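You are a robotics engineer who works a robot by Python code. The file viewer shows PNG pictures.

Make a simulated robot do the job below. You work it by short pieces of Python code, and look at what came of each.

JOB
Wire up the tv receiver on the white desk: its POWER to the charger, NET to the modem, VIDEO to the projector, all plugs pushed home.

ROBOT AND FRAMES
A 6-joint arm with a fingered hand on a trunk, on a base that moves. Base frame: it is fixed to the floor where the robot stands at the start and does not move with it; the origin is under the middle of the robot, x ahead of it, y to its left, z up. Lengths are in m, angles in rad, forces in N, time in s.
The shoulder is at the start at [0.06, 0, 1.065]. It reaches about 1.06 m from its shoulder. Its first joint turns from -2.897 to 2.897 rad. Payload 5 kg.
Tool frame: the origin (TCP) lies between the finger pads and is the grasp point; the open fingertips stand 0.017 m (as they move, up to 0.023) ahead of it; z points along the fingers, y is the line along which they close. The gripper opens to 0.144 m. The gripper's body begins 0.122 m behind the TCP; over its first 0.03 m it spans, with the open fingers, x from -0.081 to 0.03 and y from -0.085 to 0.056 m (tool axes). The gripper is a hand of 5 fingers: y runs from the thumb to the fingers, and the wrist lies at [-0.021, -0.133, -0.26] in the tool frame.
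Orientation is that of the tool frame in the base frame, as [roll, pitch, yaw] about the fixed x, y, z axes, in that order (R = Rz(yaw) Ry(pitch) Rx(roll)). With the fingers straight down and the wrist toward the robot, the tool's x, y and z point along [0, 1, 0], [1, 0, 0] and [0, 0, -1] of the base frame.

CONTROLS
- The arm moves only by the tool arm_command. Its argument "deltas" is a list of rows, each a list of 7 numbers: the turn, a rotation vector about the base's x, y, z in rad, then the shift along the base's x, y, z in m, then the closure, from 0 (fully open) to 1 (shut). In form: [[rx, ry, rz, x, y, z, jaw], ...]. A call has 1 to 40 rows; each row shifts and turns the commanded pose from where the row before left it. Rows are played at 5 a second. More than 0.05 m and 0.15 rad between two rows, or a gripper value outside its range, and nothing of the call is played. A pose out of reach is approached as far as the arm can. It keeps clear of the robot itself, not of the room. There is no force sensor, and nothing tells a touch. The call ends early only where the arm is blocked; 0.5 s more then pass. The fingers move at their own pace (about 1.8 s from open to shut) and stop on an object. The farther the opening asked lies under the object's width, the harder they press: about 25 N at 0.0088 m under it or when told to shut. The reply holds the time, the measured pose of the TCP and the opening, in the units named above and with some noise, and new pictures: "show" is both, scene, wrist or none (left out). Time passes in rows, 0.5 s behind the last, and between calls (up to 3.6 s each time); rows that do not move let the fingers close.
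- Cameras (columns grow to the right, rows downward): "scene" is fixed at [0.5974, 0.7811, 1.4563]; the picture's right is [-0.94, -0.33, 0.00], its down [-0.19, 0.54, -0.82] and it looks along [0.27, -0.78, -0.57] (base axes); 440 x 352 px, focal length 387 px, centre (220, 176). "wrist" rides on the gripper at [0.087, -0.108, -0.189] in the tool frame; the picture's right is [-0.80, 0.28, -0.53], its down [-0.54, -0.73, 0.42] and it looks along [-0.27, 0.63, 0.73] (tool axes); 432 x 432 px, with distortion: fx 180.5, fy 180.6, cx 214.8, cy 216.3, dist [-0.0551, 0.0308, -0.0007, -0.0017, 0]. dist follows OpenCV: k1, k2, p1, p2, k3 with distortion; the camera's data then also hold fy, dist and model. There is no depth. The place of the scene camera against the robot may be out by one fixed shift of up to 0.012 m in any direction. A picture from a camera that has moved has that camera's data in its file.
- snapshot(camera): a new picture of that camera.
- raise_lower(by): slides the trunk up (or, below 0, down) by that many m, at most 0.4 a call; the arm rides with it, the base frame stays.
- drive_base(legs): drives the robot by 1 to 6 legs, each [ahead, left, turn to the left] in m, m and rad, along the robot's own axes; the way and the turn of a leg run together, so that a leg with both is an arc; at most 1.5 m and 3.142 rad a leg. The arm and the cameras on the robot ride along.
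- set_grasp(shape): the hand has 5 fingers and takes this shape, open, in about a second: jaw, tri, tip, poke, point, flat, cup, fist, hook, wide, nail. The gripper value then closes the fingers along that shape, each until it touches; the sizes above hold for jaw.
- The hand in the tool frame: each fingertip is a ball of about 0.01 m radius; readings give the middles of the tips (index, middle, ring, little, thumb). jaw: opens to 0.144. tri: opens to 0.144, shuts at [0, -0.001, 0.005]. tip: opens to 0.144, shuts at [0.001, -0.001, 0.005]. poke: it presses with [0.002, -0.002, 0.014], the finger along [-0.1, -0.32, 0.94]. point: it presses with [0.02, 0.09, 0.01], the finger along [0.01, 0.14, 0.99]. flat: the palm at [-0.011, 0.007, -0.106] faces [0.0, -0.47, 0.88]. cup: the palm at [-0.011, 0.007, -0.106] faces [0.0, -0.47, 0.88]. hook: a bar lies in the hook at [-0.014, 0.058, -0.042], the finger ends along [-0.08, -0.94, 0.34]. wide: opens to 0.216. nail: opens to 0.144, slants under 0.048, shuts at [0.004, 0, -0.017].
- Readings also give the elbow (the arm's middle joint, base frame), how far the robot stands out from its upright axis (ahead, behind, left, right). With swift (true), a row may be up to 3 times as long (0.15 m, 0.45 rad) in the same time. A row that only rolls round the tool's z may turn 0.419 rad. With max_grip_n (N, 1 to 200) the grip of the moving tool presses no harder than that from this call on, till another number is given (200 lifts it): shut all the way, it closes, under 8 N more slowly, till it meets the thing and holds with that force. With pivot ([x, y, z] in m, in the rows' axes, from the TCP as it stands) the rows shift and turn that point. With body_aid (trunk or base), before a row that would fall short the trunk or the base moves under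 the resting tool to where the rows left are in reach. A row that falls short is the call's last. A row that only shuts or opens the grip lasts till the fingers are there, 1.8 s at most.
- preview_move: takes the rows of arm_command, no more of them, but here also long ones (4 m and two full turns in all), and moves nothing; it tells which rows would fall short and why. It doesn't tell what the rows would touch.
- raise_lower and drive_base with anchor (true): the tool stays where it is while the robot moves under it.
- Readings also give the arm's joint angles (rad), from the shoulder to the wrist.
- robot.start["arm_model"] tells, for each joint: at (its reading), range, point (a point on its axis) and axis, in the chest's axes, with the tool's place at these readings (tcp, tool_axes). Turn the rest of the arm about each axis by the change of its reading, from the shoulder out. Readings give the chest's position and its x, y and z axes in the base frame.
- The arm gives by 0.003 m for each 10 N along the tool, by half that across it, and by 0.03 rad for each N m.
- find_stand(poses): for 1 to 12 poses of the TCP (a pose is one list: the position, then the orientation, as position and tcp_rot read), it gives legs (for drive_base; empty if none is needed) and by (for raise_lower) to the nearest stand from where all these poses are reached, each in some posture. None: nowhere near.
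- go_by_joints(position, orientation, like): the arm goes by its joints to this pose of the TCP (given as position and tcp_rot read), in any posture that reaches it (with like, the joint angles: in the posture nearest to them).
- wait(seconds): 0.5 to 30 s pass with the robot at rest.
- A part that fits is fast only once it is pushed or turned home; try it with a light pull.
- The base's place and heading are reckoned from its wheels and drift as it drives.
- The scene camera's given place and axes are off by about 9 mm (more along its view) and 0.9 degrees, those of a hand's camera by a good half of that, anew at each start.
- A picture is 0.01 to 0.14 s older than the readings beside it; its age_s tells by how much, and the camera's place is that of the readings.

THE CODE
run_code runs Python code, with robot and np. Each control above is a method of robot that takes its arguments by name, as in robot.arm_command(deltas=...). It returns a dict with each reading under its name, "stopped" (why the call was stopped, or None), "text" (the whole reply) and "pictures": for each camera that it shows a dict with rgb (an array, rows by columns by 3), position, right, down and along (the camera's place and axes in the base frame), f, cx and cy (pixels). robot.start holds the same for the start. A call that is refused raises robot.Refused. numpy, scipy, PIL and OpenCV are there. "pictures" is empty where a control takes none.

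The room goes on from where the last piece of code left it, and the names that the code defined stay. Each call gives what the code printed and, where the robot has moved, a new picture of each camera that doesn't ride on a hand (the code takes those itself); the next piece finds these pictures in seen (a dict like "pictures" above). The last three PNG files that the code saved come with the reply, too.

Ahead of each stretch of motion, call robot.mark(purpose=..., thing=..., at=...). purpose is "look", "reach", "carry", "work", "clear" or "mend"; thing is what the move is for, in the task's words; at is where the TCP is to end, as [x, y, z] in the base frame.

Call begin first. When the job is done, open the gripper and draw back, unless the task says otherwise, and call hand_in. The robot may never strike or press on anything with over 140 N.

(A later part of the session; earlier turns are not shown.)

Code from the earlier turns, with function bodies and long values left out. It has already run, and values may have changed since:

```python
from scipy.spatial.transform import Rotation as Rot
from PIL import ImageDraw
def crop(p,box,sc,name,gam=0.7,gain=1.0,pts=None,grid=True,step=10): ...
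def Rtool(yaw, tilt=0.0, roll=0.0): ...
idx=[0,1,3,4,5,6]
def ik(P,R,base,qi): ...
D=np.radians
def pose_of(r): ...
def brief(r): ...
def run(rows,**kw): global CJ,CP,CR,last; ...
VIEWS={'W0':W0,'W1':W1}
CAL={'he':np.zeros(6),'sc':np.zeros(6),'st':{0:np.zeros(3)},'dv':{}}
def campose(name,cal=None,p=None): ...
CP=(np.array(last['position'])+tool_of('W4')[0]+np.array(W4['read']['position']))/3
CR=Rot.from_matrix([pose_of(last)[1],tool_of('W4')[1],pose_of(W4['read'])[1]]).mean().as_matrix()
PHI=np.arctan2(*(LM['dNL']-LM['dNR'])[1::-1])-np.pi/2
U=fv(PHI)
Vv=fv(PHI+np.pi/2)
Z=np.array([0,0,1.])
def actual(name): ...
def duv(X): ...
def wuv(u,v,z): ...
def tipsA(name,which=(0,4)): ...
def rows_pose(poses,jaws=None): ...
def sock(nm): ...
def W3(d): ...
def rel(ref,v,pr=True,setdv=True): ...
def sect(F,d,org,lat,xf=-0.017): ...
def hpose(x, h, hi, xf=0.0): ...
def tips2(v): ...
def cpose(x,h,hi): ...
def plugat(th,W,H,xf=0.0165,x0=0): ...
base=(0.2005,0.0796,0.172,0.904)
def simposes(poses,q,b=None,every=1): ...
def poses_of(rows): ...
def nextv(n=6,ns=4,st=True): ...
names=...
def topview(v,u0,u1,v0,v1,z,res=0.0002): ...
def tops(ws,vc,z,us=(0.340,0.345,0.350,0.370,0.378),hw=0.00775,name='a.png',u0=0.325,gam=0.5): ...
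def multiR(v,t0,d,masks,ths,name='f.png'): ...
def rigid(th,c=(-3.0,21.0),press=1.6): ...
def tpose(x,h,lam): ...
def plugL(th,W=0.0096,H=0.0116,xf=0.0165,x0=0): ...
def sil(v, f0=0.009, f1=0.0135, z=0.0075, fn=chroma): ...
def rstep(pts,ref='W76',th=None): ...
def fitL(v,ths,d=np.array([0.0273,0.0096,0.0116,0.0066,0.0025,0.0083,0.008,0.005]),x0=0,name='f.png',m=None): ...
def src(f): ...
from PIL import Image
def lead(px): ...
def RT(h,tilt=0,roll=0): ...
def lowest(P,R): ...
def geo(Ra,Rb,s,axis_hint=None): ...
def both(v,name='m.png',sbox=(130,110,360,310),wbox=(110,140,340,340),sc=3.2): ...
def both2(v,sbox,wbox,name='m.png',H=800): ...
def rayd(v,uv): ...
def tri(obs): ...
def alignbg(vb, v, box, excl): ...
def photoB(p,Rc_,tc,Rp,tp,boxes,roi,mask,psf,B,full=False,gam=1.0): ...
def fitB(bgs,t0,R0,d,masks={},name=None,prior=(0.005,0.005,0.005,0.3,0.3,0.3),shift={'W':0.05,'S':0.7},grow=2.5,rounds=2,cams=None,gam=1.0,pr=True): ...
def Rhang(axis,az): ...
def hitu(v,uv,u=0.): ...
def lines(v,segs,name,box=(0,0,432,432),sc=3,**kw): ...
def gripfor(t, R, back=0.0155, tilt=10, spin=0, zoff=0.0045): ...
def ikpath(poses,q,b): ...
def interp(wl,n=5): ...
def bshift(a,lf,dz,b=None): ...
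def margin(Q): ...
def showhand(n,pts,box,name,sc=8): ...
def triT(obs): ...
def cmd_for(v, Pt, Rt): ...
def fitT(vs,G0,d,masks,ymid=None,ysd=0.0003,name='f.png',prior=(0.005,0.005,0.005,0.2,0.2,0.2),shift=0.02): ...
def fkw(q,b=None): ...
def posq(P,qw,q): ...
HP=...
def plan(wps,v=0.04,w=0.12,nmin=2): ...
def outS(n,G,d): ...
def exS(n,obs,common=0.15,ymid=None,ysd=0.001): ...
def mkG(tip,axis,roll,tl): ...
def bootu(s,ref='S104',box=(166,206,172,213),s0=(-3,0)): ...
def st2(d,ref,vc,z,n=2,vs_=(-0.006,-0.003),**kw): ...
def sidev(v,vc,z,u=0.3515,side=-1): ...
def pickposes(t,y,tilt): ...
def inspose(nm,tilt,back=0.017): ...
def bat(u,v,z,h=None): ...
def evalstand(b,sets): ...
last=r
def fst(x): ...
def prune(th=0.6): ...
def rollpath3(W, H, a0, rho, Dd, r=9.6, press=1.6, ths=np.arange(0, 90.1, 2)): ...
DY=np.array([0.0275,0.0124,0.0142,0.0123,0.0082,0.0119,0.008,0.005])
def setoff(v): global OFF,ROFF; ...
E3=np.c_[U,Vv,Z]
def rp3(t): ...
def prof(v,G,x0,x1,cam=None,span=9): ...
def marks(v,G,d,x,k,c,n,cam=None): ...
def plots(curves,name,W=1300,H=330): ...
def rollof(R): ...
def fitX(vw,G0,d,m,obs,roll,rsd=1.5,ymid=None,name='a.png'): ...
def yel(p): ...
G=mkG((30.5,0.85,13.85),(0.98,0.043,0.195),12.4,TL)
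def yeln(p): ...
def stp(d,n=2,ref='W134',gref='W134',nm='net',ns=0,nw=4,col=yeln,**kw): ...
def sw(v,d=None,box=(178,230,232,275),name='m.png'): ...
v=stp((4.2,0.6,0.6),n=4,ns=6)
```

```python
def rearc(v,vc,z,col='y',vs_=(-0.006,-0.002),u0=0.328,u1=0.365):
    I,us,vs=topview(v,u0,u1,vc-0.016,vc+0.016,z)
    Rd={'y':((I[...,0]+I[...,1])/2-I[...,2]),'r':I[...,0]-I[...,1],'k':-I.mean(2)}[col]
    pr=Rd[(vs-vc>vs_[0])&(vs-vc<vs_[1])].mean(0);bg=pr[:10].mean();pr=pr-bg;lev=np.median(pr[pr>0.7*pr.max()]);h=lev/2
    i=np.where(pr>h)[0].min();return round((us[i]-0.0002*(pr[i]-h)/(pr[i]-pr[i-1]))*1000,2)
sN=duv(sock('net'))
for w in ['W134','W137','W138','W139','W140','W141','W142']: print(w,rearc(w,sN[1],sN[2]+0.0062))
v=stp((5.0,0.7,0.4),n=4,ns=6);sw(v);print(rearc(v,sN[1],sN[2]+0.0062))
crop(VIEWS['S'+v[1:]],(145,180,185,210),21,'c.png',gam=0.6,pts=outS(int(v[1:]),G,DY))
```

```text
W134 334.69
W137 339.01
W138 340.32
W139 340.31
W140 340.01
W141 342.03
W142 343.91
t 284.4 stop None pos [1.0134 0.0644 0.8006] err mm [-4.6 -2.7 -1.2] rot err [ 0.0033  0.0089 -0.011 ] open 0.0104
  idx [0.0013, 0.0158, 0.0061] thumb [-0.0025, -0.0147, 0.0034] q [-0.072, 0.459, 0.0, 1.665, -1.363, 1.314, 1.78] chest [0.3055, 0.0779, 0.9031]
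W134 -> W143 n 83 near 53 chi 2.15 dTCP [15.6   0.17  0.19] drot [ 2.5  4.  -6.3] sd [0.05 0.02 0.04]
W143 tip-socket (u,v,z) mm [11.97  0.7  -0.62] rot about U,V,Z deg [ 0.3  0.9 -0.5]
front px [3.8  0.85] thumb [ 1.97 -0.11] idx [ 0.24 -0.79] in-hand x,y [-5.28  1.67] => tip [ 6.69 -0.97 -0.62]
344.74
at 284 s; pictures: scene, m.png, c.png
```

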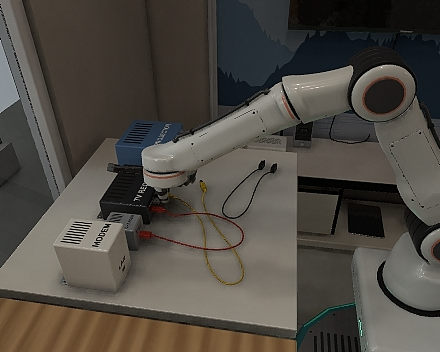

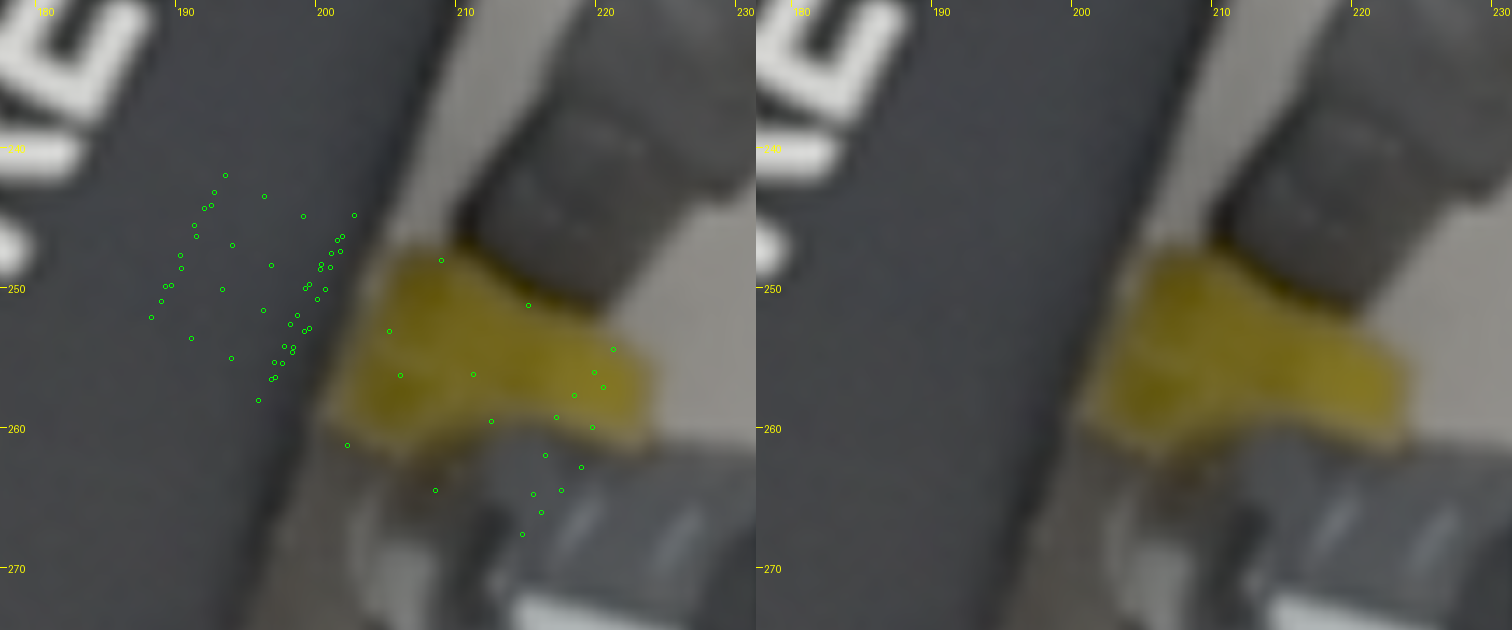

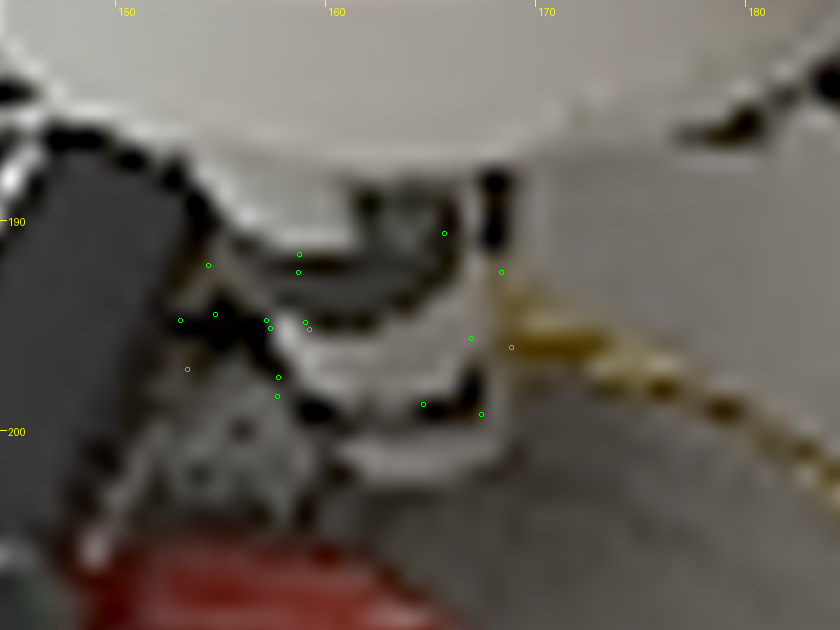

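```python
print(src(tops));print(src(topview))
def tv(vs_,vc,z,name='t.png',u0=0.325,u1=0.385,hw=0.018,gam=0.6,W=0.0142,sc=2):
    ims=[]
    for w in vs_:
        I,us,vs=topview(w,u0,u1,vc-hw,vc+hw,z)
        im=Image.fromarray((np.clip(I/255,0,1)**gam*255).astype(np.uint8)).resize((I.shape[1]*sc,I.shape[0]*sc),Image.BICUBIC);d=ImageDraw.Draw(im)
        fy=lambda vv:(np.interp(vv,np.sort(vs),np.arange(len(vs))[np.argsort(vs)])+0.5)*sc
        fx=lambda uu:(np.interp(uu,us,np.arange(len(us)))+0.5)*sc
        for vv in (vc-W/2,vc+W/2):
            for x in range(0,im.width,12): d.line([x,fy(vv),x+3,fy(vv)],fill=(0,255,255))
        for uu in (0.3505,0.378):
            for y in range(0,im.height,12): d.line([fx(uu),y,fx(uu),y+3],fill=(255,0,255))
        d.text((4,4),w,fill=(255,255,255));ims.append(np.array(im))
    n=len(ims);c=3 if n>4 else 2
    while len(ims)%c: ims.append(ims[0]*0)
    Image.fromarray(np.vstack([np.hstack(ims[i:i+c]) for i in range(0,len(ims),c)])).save(name)
tv(['W137','W139','W140','W141','W142','W143'],sN[1],sN[2]+0.0062)
```

```text
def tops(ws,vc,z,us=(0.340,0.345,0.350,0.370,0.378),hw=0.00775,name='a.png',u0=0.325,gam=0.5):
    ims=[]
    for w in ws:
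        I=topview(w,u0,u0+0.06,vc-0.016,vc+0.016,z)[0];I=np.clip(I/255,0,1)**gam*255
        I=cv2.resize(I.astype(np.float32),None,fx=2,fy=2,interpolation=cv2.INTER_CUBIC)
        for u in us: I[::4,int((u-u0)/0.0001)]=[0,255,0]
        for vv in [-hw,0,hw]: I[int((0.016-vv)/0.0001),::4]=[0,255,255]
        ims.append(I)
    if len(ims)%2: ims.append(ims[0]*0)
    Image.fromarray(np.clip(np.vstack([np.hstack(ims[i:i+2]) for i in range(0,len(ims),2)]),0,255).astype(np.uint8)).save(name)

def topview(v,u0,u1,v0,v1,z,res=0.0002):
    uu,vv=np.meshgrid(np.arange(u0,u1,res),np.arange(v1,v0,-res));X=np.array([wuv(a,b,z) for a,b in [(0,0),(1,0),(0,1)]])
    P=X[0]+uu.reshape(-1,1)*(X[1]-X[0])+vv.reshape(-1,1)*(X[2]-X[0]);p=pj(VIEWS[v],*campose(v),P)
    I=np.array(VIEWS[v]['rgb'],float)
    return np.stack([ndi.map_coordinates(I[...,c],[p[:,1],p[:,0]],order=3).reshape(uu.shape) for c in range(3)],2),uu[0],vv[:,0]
at 284 s; pictures: t.png
```

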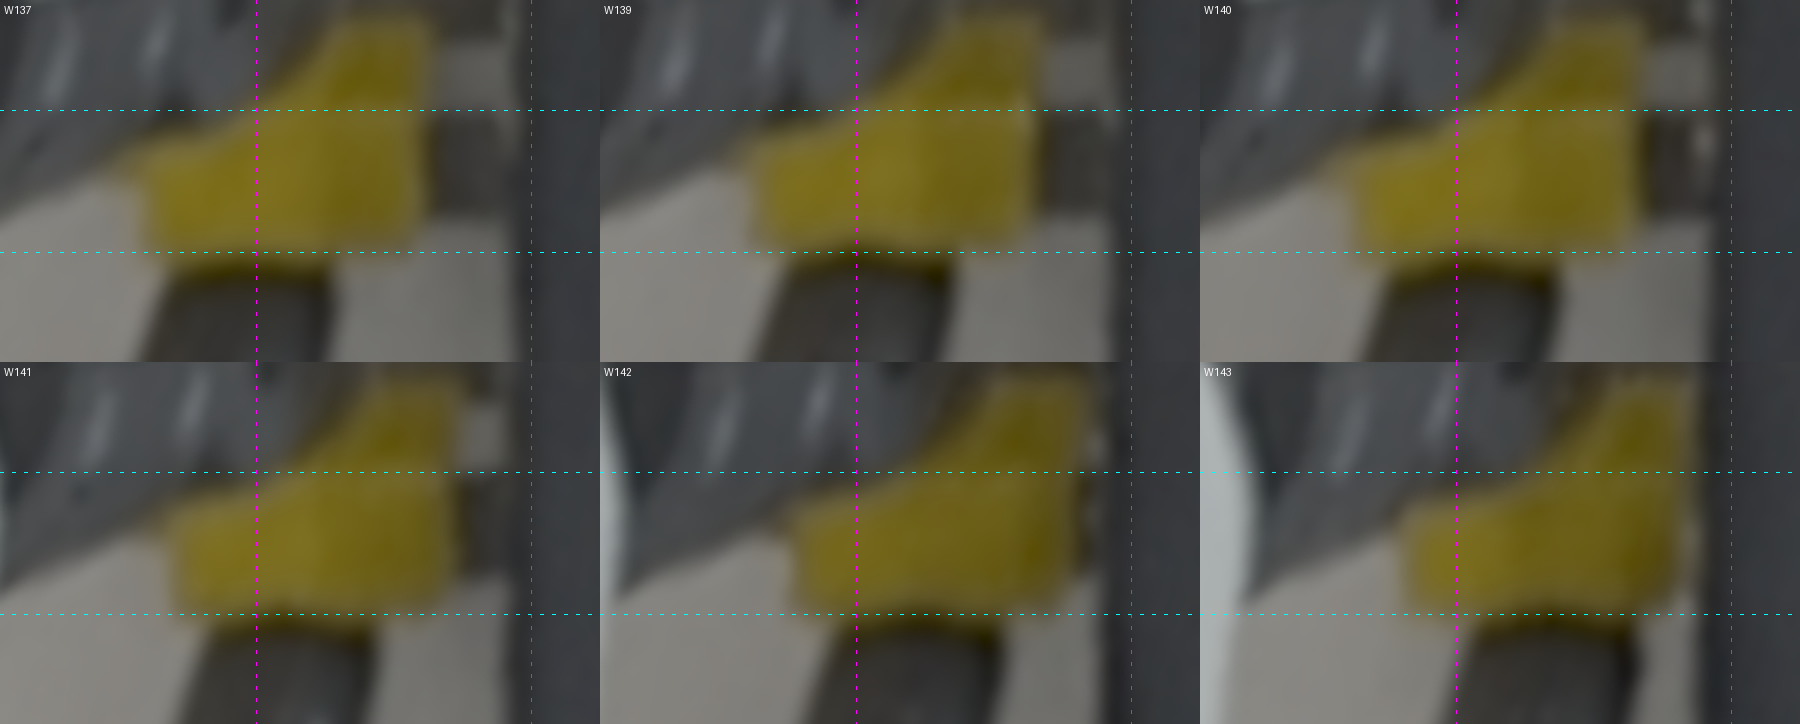

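```python
v=stp((0.0,1.5,0.6),n=3,ns=6,max_grip_n=17);print(rearc(v,sN[1],sN[2]+0.0062))
tv(['W143',v],sN[1],sN[2]+0.0062,sc=3)
```

```text
t 285.1 stop None pos [1.0133 0.0649 0.8008] err mm [-4.4 -3.6 -1.6] rot err [ 0.0033  0.0089 -0.011 ] open 0.0103
  idx [0.0013, 0.0158, 0.0061] thumb [-0.001, -0.0139, 0.004] q [-0.072, 0.457, 0.0, 1.667, -1.363, 1.314, 1.78] chest [0.3056, 0.0778, 0.9031]
W134 -> W144 n 82 near 52 chi 2.13 dTCP [15.6   0.62  0.29] drot [ 2.2  3.8 -6.1] sd [0.05 0.02 0.05]
W144 tip-socket (u,v,z) mm [11.97  1.16 -0.52] rot about U,V,Z deg [ 0.3  0.9 -0.5]
front px [3.78 0.46] thumb [ 1.27 -0.9 ] idx [ 0.24 -0.75] in-hand x,y [-5.07  2.14] => tip [ 6.9  -0.98 -0.52]
344.6
at 285 s; pictures: scene, t.png
```

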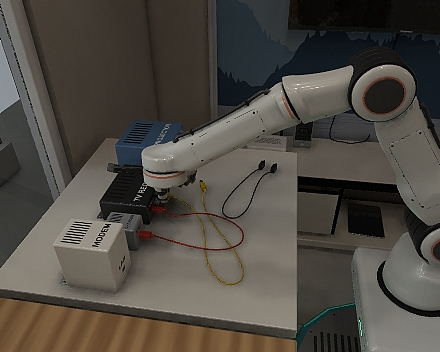

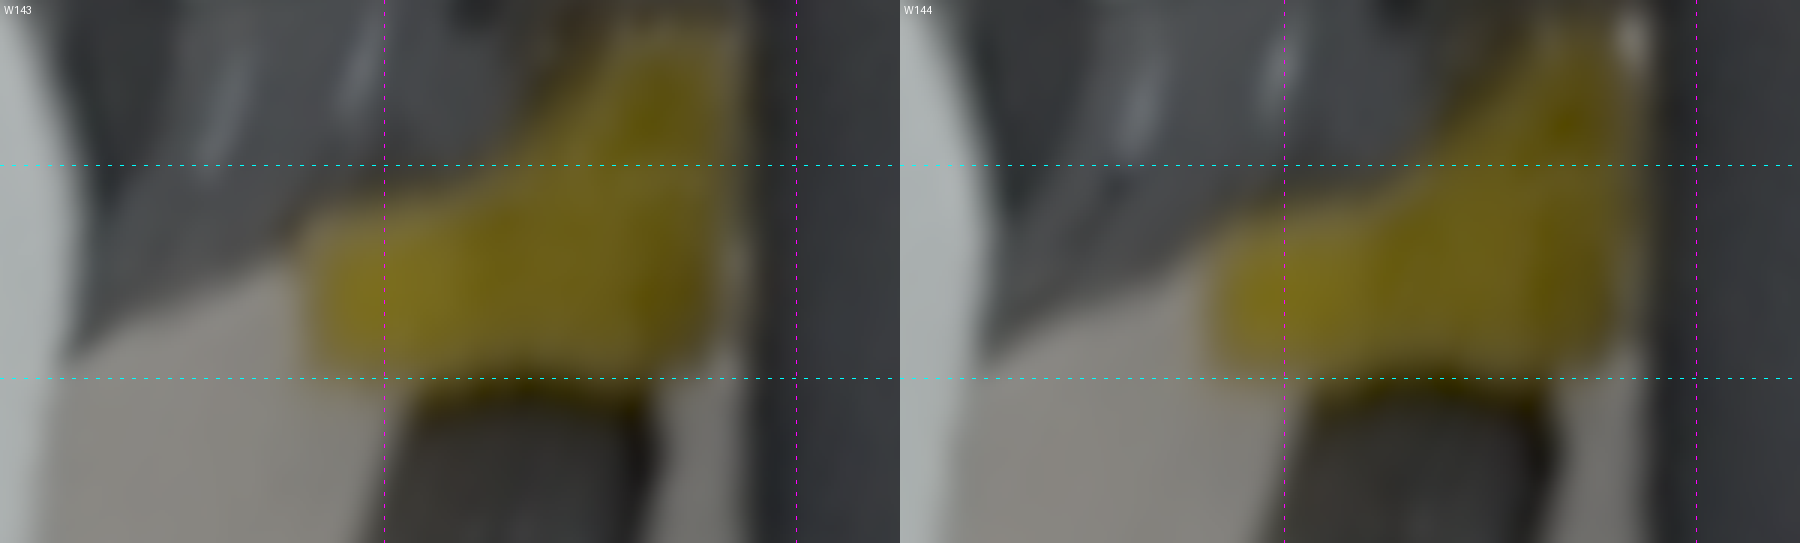

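```python
for f in [geo,lowest,gripfor,tips2,tipsA,plugat,cpose,hpose,rollpath3,rp3,setoff,brief,simposes,ikpath,margin,poses_of,rows_pose,sect]:
    try: print(src(f))
    except Exception as e: print('ERR',f,e)
P,R=actual('W144');print(duv(P),R.T@U,R.T@Vv,R.T@Z)
print('tips',[ (duv(P+R@np.array(last['fingertips'][i]))*1000).round(1) for i in (0,4)],sN)
```

```text
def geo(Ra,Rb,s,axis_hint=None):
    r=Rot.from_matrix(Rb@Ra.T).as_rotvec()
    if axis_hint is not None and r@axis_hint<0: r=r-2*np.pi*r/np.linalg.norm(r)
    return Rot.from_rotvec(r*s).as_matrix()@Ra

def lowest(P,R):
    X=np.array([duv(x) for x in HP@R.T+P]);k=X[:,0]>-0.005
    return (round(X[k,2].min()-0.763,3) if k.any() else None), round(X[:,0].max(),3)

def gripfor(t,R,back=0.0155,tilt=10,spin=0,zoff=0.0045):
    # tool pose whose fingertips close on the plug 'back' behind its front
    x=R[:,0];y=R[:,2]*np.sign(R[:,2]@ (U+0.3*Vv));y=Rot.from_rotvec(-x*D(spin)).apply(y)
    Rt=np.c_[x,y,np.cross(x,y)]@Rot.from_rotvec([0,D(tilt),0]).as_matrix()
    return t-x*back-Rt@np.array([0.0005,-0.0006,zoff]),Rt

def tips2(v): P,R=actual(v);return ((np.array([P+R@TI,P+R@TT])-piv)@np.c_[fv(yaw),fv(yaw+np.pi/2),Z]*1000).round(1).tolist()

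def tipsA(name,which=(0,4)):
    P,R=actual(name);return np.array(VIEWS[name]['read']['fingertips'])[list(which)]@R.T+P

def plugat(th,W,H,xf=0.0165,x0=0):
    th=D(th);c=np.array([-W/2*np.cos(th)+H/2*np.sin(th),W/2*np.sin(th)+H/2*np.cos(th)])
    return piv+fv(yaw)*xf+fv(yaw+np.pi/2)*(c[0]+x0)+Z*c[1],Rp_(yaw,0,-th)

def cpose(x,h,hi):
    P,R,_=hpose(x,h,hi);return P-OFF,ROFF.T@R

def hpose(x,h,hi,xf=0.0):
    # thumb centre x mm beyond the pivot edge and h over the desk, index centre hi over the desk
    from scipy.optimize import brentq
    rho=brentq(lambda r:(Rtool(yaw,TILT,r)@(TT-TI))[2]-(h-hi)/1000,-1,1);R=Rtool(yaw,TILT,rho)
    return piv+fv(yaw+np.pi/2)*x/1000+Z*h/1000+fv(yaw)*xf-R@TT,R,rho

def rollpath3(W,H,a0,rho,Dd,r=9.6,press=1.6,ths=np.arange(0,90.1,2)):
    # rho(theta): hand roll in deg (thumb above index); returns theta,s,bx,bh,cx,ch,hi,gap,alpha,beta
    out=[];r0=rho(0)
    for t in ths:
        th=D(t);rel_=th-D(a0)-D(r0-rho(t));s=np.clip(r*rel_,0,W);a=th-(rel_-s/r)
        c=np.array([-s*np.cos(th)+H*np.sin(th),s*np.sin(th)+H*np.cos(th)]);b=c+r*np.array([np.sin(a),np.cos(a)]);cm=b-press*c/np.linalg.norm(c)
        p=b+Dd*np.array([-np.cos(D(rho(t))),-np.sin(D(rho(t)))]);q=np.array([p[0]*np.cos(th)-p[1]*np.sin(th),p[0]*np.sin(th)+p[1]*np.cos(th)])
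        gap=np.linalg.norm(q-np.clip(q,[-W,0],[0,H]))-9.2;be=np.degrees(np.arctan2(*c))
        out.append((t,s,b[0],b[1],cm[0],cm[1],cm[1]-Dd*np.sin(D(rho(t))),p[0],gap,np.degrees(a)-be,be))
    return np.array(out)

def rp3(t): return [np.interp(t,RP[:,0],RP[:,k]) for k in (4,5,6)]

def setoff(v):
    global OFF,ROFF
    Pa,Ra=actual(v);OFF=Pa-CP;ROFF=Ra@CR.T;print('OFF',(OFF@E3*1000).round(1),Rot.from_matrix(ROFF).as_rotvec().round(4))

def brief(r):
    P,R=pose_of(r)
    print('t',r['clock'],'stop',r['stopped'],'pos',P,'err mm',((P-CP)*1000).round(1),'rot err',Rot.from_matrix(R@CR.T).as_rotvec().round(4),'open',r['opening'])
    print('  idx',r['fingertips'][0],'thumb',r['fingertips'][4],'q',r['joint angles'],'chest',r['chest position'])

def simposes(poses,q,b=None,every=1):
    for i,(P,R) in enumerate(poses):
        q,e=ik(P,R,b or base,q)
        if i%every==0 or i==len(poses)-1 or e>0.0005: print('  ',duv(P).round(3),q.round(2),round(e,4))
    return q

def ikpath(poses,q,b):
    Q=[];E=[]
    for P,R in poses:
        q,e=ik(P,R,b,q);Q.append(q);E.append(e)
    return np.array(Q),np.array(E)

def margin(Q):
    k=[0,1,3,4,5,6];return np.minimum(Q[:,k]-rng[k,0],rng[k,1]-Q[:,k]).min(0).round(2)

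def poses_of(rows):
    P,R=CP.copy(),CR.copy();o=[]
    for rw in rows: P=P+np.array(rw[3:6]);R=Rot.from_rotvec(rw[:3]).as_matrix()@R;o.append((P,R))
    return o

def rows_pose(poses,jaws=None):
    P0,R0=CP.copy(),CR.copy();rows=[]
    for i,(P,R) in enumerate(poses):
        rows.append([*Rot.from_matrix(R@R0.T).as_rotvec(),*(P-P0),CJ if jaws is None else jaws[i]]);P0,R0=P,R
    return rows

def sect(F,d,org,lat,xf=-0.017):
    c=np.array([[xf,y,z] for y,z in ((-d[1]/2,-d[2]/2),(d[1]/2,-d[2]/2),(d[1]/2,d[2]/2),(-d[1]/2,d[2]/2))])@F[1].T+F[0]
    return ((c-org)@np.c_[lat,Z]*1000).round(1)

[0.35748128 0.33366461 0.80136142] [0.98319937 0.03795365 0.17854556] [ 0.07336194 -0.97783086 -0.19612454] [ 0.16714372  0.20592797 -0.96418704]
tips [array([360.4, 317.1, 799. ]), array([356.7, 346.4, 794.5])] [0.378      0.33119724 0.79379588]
at 285 s; pictures: none, as the robot has not moved
```

```python
print(src(fkw));print(src(ik));print(src(pose_of))
steps=[(0,0,0),(2.6,-0.7,0.7),(1.2,-0.2,-0.9),(1.2,0.3,0.7),(1.6,0.1,-0.1),(1.6,0.5,0.6),(2.2,0.4,0.4),(2.2,0.5,0),(4.2,0.6,0.6),(5,0.7,0.4),(0,1.5,0.6)]
cum=np.cumsum(steps,0);CP134=CP-W3(cum[-1]/1000)
for i,c in enumerate(cum):
    w='W%d'%(134+i);r=VIEWS[w]['read'];Pc=CP134+W3(c/1000);P,R=pose_of(r);Pa,Ra=actual(w)
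    print(w,'read-cmd',((P-Pc)@E3*1000).round(1),'seen-cmd',((Pa-Pc)@E3*1000).round(1),'rot',(Rot.from_matrix(Ra@CR.T).as_rotvec()@E3*1000).round(1),'q',r['joint angles'],'chest',(np.array(r['chest position'])@E3*1000).round(1))
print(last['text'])
```

```text
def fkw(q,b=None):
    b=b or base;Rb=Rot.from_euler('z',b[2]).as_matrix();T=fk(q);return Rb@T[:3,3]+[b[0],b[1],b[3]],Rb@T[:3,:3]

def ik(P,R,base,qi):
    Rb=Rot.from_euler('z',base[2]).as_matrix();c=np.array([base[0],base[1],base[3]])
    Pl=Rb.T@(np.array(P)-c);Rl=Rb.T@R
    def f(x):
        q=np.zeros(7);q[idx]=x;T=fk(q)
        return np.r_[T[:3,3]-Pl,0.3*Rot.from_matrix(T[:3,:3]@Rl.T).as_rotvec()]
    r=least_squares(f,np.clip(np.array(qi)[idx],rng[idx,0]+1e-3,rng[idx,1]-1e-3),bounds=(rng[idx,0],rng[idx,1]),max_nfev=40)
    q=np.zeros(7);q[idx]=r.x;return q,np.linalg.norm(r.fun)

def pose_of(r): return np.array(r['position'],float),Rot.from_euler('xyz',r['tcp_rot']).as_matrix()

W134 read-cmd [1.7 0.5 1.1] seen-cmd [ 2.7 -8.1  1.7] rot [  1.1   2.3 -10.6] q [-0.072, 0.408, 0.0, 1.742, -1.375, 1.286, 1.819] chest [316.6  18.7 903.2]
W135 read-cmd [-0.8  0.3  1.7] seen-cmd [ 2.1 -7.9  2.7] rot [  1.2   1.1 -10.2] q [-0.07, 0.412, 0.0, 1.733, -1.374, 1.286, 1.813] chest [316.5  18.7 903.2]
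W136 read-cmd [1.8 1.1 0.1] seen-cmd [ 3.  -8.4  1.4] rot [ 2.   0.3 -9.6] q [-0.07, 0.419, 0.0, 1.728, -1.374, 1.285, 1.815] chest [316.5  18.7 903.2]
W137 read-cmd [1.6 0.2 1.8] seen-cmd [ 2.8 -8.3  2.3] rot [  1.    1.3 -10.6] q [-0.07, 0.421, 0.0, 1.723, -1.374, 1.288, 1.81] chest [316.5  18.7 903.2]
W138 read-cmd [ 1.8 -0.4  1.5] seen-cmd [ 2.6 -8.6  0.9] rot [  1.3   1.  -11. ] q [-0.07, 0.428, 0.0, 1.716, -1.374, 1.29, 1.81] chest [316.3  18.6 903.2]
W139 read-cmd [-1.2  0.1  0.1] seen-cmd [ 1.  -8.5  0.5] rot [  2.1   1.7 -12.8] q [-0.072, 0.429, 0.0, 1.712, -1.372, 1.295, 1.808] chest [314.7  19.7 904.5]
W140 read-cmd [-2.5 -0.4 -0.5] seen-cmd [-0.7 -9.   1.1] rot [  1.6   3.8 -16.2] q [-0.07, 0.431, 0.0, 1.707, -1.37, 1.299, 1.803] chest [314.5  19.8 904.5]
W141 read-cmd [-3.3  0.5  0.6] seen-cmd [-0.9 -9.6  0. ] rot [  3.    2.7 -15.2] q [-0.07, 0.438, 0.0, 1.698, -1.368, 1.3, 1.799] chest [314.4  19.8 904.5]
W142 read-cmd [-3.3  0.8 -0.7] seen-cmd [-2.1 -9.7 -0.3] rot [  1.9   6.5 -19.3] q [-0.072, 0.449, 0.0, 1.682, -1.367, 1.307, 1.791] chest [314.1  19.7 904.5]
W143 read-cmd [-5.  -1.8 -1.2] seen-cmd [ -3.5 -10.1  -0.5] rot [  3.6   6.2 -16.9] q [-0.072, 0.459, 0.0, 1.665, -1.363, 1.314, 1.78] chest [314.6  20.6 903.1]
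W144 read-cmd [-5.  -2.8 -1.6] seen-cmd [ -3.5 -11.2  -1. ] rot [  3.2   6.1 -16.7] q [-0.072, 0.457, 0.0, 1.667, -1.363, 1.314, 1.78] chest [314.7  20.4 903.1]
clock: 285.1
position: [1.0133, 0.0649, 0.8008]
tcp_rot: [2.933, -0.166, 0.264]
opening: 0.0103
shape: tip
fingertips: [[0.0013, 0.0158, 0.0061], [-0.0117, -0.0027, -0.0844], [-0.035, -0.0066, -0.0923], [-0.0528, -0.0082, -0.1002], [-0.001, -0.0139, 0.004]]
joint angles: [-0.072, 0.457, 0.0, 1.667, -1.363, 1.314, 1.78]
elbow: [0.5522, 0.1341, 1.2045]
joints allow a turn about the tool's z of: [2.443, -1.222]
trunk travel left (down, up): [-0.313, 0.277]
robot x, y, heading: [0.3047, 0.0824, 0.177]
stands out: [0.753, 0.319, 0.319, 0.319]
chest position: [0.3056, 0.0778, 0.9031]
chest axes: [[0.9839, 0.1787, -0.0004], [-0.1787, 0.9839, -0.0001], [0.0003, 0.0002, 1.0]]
at 285 s; pictures: none, as the robot has not moved
```

```python
P0_,R0_=None,None
for i,c in enumerate(cum):
    w='W%d'%(134+i);r=VIEWS[w]['read'];P,R=fkw(np.array(r['joint angles']));Pc=CP134+W3(c/1000)
    qc,e=ik(Pc,CR,base,np.array(r['joint angles']))
    print(w,'fk-cmd',((P-Pc)@E3*1000).round(1),'rot',(Rot.from_matrix(R@CR.T).as_rotvec()@E3*1000).round(1),'dq',((np.array(r['joint angles'])-qc)*1000).round(1)[idx])
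q=np.array(last['joint angles']);P,R=fkw(q);J=[]
for k in idx:
    dq=q.copy();dq[k]+=1e-4;P2,R2=fkw(dq);J.append(np.r_[(P2-P)@E3,Rot.from_matrix(R2@R.T).as_rotvec()@E3]/1e-4)
J=np.array(J).T;print(J.round(3))
```

```text
W134 fk-cmd [-0.8 -2.1  3.5] rot [ 0.1 -1.1 -4.7] dq [ 3.3 -5.3 -1.5  1.4  4.9 -6.5]
W135 fk-cmd [-0.8 -2.2  3.9] rot [ 0.2 -1.6 -3.4] dq [ 3.7 -6.7 -0.5  1.4  3.4 -6.8]
W136 fk-cmd [-0.4 -1.9  2.8] rot [ 0.5 -1.2 -3.7] dq [ 3.1 -3.9 -1.8  1.5  3.1 -5.2]
W137 fk-cmd [-0.6 -2.3  2.9] rot [-0.4 -0.  -3.4] dq [ 3.5 -4.  -1.8  0.8  3.8 -6.8]
W138 fk-cmd [-0.5 -2.4  1.7] rot [-0.5  0.3 -5.4] dq [ 3.5 -1.1 -2.8  0.4  4.7 -4.7]
W139 fk-cmd [-1.7 -1.7  1.8] rot [ 0.8 -0.2 -8.1] dq [ 2.3 -3.4 -0.3  1.7  6.9 -2.9]
W140 fk-cmd [-3.6 -3.2  1.9] rot [  1.6   1.3 -11.9] dq [ 4.7 -6.4  3.4  2.9  8.2 -3.7]
W141 fk-cmd [-3.5 -3.3  1.1] rot [  2.7   2.6 -11.4] dq [ 5.3 -5.   2.8  4.3  6.7 -4.5]
W142 fk-cmd [-4.1 -2.6  0.2] rot [  2.2   4.8 -11.6] dq [ 3.9 -3.9  3.4  3.9  8.9 -4.8]
W143 fk-cmd [-5.7 -2.8 -0.1] rot [  3.9   7.4 -13.5] dq [ 4.5 -6.2  6.1  6.4 10.4 -7.1]
W144 fk-cmd [-6.3 -4.4 -0.3] rot [  3.9   7.4 -13.5] dq [ 7.2 -7.7  9.   6.2  7.1 -6.1]
[[-0.143 -0.102 -0.401 -0.106 -0.215  0.048]
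 [-0.632 -0.007 -0.026  0.149 -0.078 -0.01 ]
 [ 0.    -0.622 -0.431 -0.156 -0.007  0.024]
 [ 0.    -0.064 -0.064  0.849 -0.031  0.167]
 [-0.001  0.998  0.998  0.055  0.176 -0.744]
 [-1.    -0.001 -0.001 -0.525 -0.984 -0.647]]
at 285 s; pictures: none, as the robot has not moved
```

```python
v=stp((0.0,-1.8,2.5),n=4,ns=6);print(rearc(v,sN[1],sN[2]+0.0062))
tv(['W144',v],sN[1],sN[2]+0.0062,sc=3)
```

```text
t 286.1 stop None pos [1.0129 0.0649 0.7998] err mm [-5.1 -1.9 -5.1] rot err [ 0.003   0.0099 -0.012 ] open 0.0101
  idx [0.0013, 0.0158, 0.0061] thumb [0.0002, -0.0153, 0.0037] q [-0.072, 0.457, 0.0, 1.665, -1.361, 1.314, 1.777] chest [0.3057, 0.0779, 0.9031]
W134 -> W145 n 84 near 52 chi 1.40 dTCP [15.61  0.81  0.87] drot [ 1.   7.4 -8.7] sd [0.06 0.02 0.04]
W145 tip-socket (u,v,z) mm [11.95  1.26 -0.05] rot about U,V,Z deg [ 0.2  1.1 -0.6]
front px [3.45 0.55] thumb [ 1.14 -1.01] idx [ 0.18 -0.77] in-hand x,y [-4.69  1.8 ] => tip [ 7.26 -0.54 -0.05]
344.4
at 286 s; pictures: scene, t.png
```

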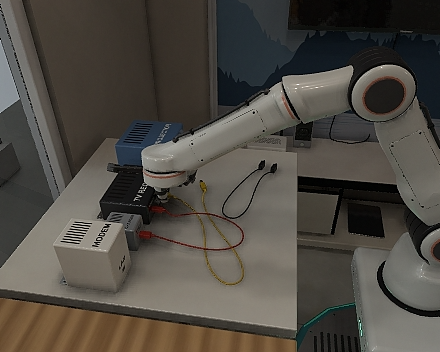

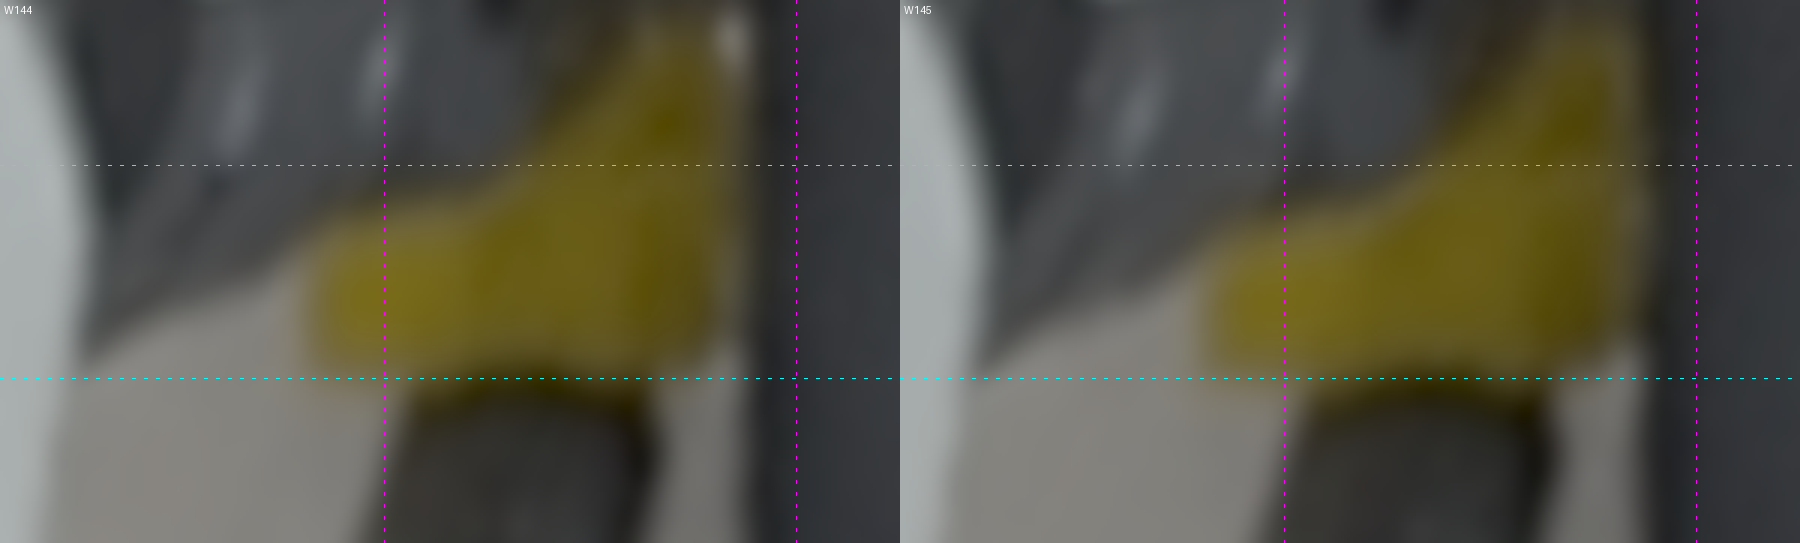

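```python
TIc=np.array([0.0012,0.0152,0.0056]);TTc=np.array([0.0008,-0.016,0.004])
def sqpose(mid,tilt,yawd=-2.0,roll=None):
    from scipy.optimize import brentq
    rho=brentq(lambda r:(Rtool(PHI+D(yawd),D(tilt),r)@(TTc-TIc))[2],-1,1) if roll is None else D(roll)
    R=Rtool(PHI+D(yawd),D(tilt),rho);return mid-R@(TTc+TIc)/2,R
# free offset (seen - commanded) from the unloaded views
OFF=W3(np.array([2.65,-8.2,1.8])/1000);ROFF=Rot.from_rotvec(W3(np.array([1.3,1.2,-10.3])/1000)).as_matrix()
Pa,Ra=actual('W145');Pu=Pa-OFF
mid=wuv(0.3555,sN[1],sN[2]);Pt,Rt=sqpose(mid,9)
print((Pu-CP)@E3*1000,(Pt-Pa)@E3*1000,np.degrees(Rot.from_matrix(Rt@Ra.T).as_rotvec()@E3),(Rt@(TTc-TIc))@E3*1000)
X=np.array([duv(x) for x in HP@Rt.T+Pt]);k=(X[:,0]>0.37)&(X[:,2]<0.9);print(X[k].round(3));print(lowest(Pt,Rt))
k=(X[:,1]>0.372)&(X[:,2]<0.83);print(X[k].round(3))
```

```text
[-6.18248635 -0.99631746 -4.70649002] [-3.72976654 -2.77671668 -3.54961615] [ 9.16098963  0.62379534 -4.19093711] [ 0.45349679 31.24026794 -0.        ]
[[0.38  0.33  0.798]
 [0.375 0.408 0.869]]
(np.float64(0.022), np.float64(0.441))
[]
at 286 s; pictures: none, as the robot has not moved
```

```python
robot.mark(purpose='mend',thing='yellow NET plug, stuck 6 mm short: square regrip',at=list(Pt-OFF))
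rows=rows_pose([(CP+(Pu-CP)*s,CR) for s in (0.4,0.8,1.0)])
rows+=[[0,0,0,0,0,0,0.86]]
Rc=ROFF.T@Rt;Pc=Pt-OFF;dR=Rot.from_matrix(Rc@CR.T).as_rotvec()
rows+=[[*(dR*s),*((Pc-Pu)*s),0.86] for s in (0.3,0.4,0.3)]
run(rows);v=nextv(8,8);rel('W134',v);print(rearc(v,sN[1],sN[2]+0.0062))
P,R=actual(v);print('mid if shut',(duv(P+R@(TTc+TIc)/2)*1000).round(1),((R@(TTc-TIc))@E3*1000).round(1))
tv(['W145',v],sN[1],sN[2]+0.0062,sc=3)
both2(v,(145,175,190,215),(175,220,245,290),name='m.png',H=700)
```

```text
t 288.6 stop None pos [1.01   0.0621 0.7966] err mm [1.  0.9 0. ] rot err [-0.0025 -0.0033 -0.004 ] open 0.0185
  idx [0.001, 0.0194, 0.0062] thumb [-0.0003, -0.0213, 0.0045] q [-0.012, 0.452, 0.0, 1.614, -1.173, 1.299, 1.686] chest [0.3066, 0.0774, 0.9035]
Traceback (most recent call last):
  File "code329", line 6, in <module>
    run(rows);v=nextv(8,8);rel('W134',v);print(rearc(v,sN[1],sN[2]+0.0062))
                           ~~~^^^^^^^^^^
  File "code83", line 26, in rel
    CAL['dv'][v]=x;c=pj(VIEWS[v],*campose(v),X);ax=np.clip(pj(VIEWS[v],*campose(v),Xx)-c,-1.5,1.5);ay=np.clip(pj(VIEWS[v],*campose(v),Xy)-c,-1.5,1.5)
                                  ~~~~~~~^^^
  File "code18", line 19, in campose
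    if R is None: R=p['R0']=Rc(p)
                            ~~^^^
TypeError: 'numpy.ndarray' object is not callable
at 289 s; pictures: scene
```

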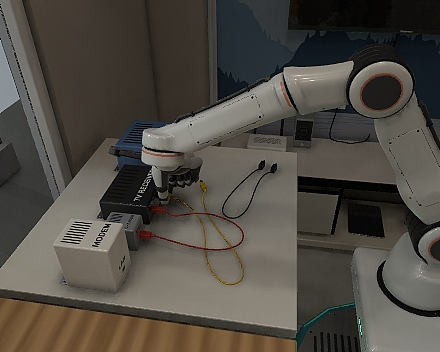

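```python
print(src(campose))
p=VIEWS['W140'];print(np.abs(p['R0']-np.c_[p['right'],p['down'],p['along']]).max(),np.abs(p['R0']@p['R0'].T-np.eye(3)).max())
import types
used=set()
for n_,f_ in list(globals().items()):
    if isinstance(f_,types.FunctionType) and f_.__code__.co_filename.startswith('code'):
        def names(c):
            o=set(c.co_names)
            for k in c.co_consts:
                if isinstance(k,types.CodeType): o|=names(k)
            return o
        used|={x for x in names(f_.__code__) if x in globals()}
print(sorted(x for x in used if not isinstance(globals()[x],(types.FunctionType,types.ModuleType,type))))
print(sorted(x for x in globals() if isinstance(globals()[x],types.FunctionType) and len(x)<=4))
```

```text
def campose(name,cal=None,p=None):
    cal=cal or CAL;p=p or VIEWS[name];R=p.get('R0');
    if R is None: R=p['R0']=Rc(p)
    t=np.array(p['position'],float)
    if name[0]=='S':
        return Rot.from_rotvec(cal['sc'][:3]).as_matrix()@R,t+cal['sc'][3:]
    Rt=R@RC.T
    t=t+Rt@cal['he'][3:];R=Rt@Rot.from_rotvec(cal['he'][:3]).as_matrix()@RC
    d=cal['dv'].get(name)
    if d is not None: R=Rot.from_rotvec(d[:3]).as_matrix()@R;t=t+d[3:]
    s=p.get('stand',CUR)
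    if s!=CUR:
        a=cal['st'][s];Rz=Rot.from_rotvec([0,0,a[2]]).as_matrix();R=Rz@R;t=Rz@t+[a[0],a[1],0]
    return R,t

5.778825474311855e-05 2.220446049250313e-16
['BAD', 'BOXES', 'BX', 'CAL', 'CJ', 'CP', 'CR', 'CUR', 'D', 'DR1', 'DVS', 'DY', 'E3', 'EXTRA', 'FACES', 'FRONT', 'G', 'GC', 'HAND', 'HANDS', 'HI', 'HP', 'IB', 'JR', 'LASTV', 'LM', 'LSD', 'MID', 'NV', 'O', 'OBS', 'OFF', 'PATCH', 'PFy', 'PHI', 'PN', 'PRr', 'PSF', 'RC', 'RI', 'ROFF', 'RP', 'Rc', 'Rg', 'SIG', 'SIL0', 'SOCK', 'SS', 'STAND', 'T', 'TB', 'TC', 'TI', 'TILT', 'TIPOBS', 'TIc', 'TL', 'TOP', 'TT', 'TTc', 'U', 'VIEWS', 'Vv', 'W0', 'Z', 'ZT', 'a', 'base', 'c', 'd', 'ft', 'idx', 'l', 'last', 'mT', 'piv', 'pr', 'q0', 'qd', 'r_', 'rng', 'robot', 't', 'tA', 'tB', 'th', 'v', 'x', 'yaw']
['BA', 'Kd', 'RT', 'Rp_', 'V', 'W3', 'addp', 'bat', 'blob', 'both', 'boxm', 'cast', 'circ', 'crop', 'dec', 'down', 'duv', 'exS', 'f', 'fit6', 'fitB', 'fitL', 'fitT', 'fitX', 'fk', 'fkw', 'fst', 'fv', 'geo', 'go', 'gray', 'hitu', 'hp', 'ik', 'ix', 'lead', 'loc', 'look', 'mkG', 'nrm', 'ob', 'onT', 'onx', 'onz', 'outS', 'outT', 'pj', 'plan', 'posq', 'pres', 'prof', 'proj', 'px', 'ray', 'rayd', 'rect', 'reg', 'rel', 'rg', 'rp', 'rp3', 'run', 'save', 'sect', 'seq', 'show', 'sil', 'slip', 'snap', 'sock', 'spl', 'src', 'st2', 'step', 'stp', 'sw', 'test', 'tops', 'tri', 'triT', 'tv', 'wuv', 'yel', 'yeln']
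at 289 s; pictures: none, as the robot has not moved
```

```python
def Rc(p): return Rot.from_matrix(np.c_[p['right'],p['down'],p['along']]).as_matrix()
print(np.abs(Rc(VIEWS['W140'])-VIEWS['W140']['R0']).max())
v='W146';CAL['dv'][v]=CAL['dv']['W134'].copy();rel('W134',v);print(rearc(v,sN[1],sN[2]+0.0062))
P,R=actual(v);print('mid if shut',(duv(P+R@(TTc+TIc)/2)*1000).round(1),((R@(TTc-TIc))@E3*1000).round(1))
tv(['W145',v],sN[1],sN[2]+0.0062,sc=3)
both2(v,(145,175,190,215),(175,220,245,290),name='m.png',H=700)
```

```text
2.220446049250313e-16
W134 -> W146 n 49 near 45 chi 0.63 dTCP [10.88 -1.36 -3.69] drot [157.6  15.6 -83. ] sd [0.12 0.08 0.05]
345.68
mid if shut [354.5 331.8 792.8] [ 0.5 31.2 -0.1]
at 289 s; pictures: t.png, m.png
```

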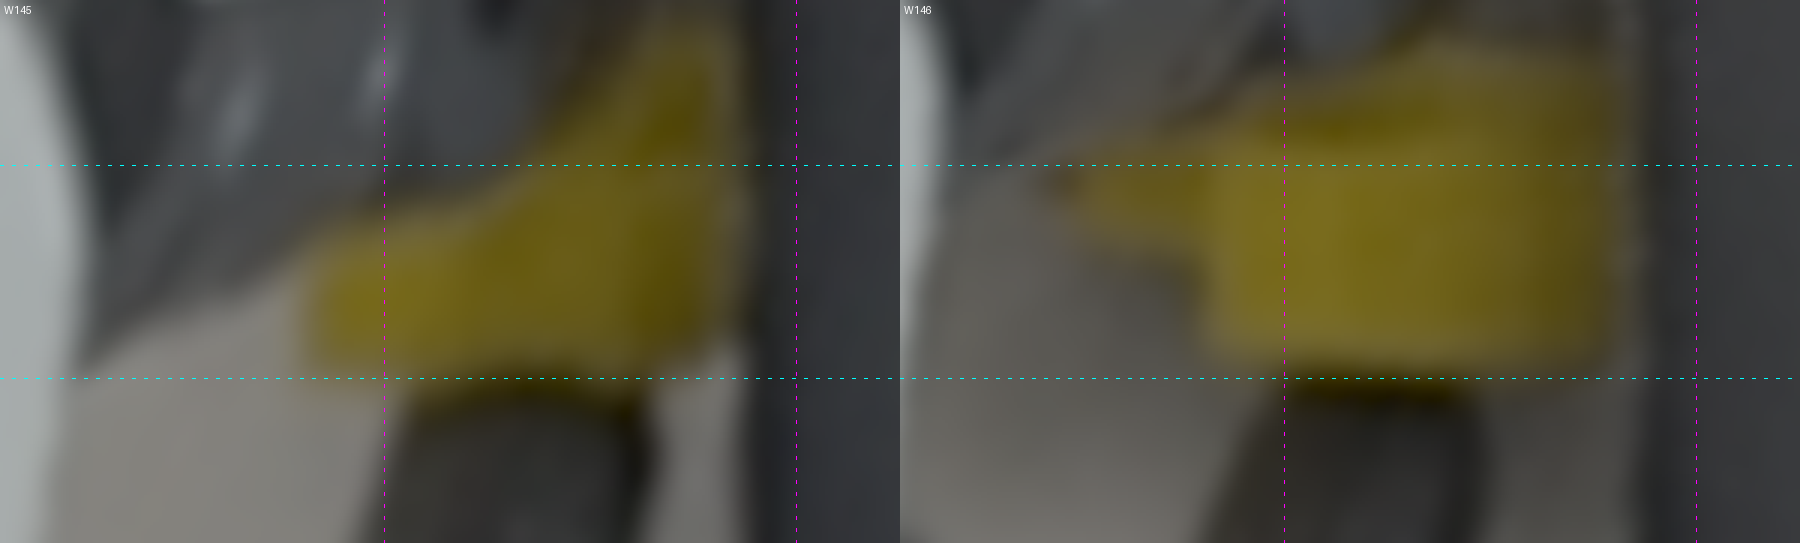

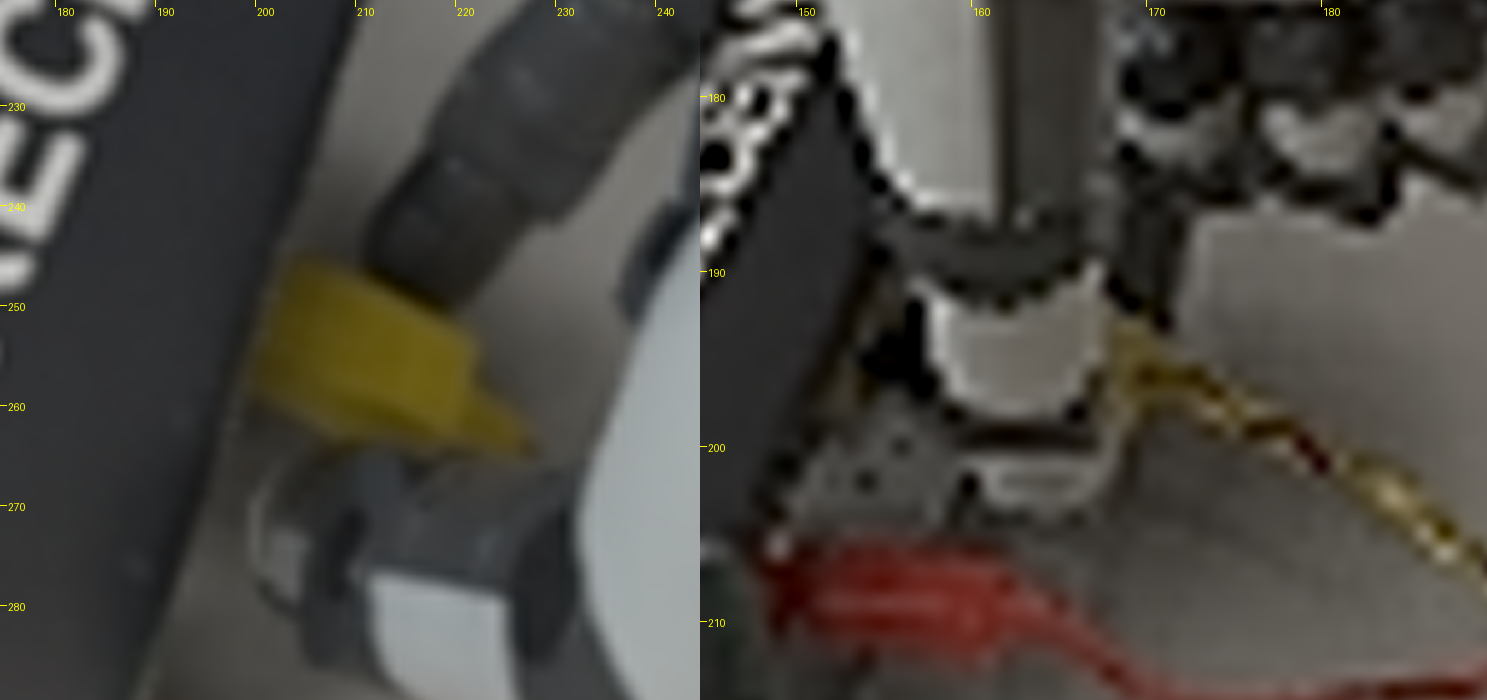

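```python
robot.mark(purpose='work',thing='press the yellow NET plug home',at=list(CP+U*0.006))
run([[0,0,0,*(W3(np.array([0.5,0,0.3]))/1000),0.93],[0,0,0,0,0,0,1.0]],max_grip_n=18)
v=nextv(8,6);rel('W146',v);print(rearc(v,sN[1],sN[2]+0.0062))
P,R=actual(v);print('seen-cmd',((P-CP)@E3*1000).round(1),'tips',[(duv(x)*1000).round(1) for x in tipsA(v)])
tv(['W146',v],sN[1],sN[2]+0.0062,sc=3)
```

```text
t 289.9 stop None pos [1.0101 0.0618 0.7963] err mm [ 0.6  0.5 -0.6] rot err [-0.0038 -0.0015 -0.0051] open 0.0123
  idx [0.0019, 0.0145, 0.0046] thumb [0.0, -0.0159, 0.0044] q [-0.012, 0.457, 0.0, 1.607, -1.175, 1.304, 1.684] chest [0.3065, 0.0773, 0.9035]
W146 -> W147 n 103 near 57 chi 0.88 dTCP [ 0.89 -0.35 -0.06] drot [-0.7  1.1 -1.7] sd [0.03 0.01 0.02]
345.01
seen-cmd [ 2.  -7.9  0.4] tips [array([355.7, 316.5, 793.9]), array([355. , 346.9, 792.1])]
at 290 s; pictures: scene, t.png
```

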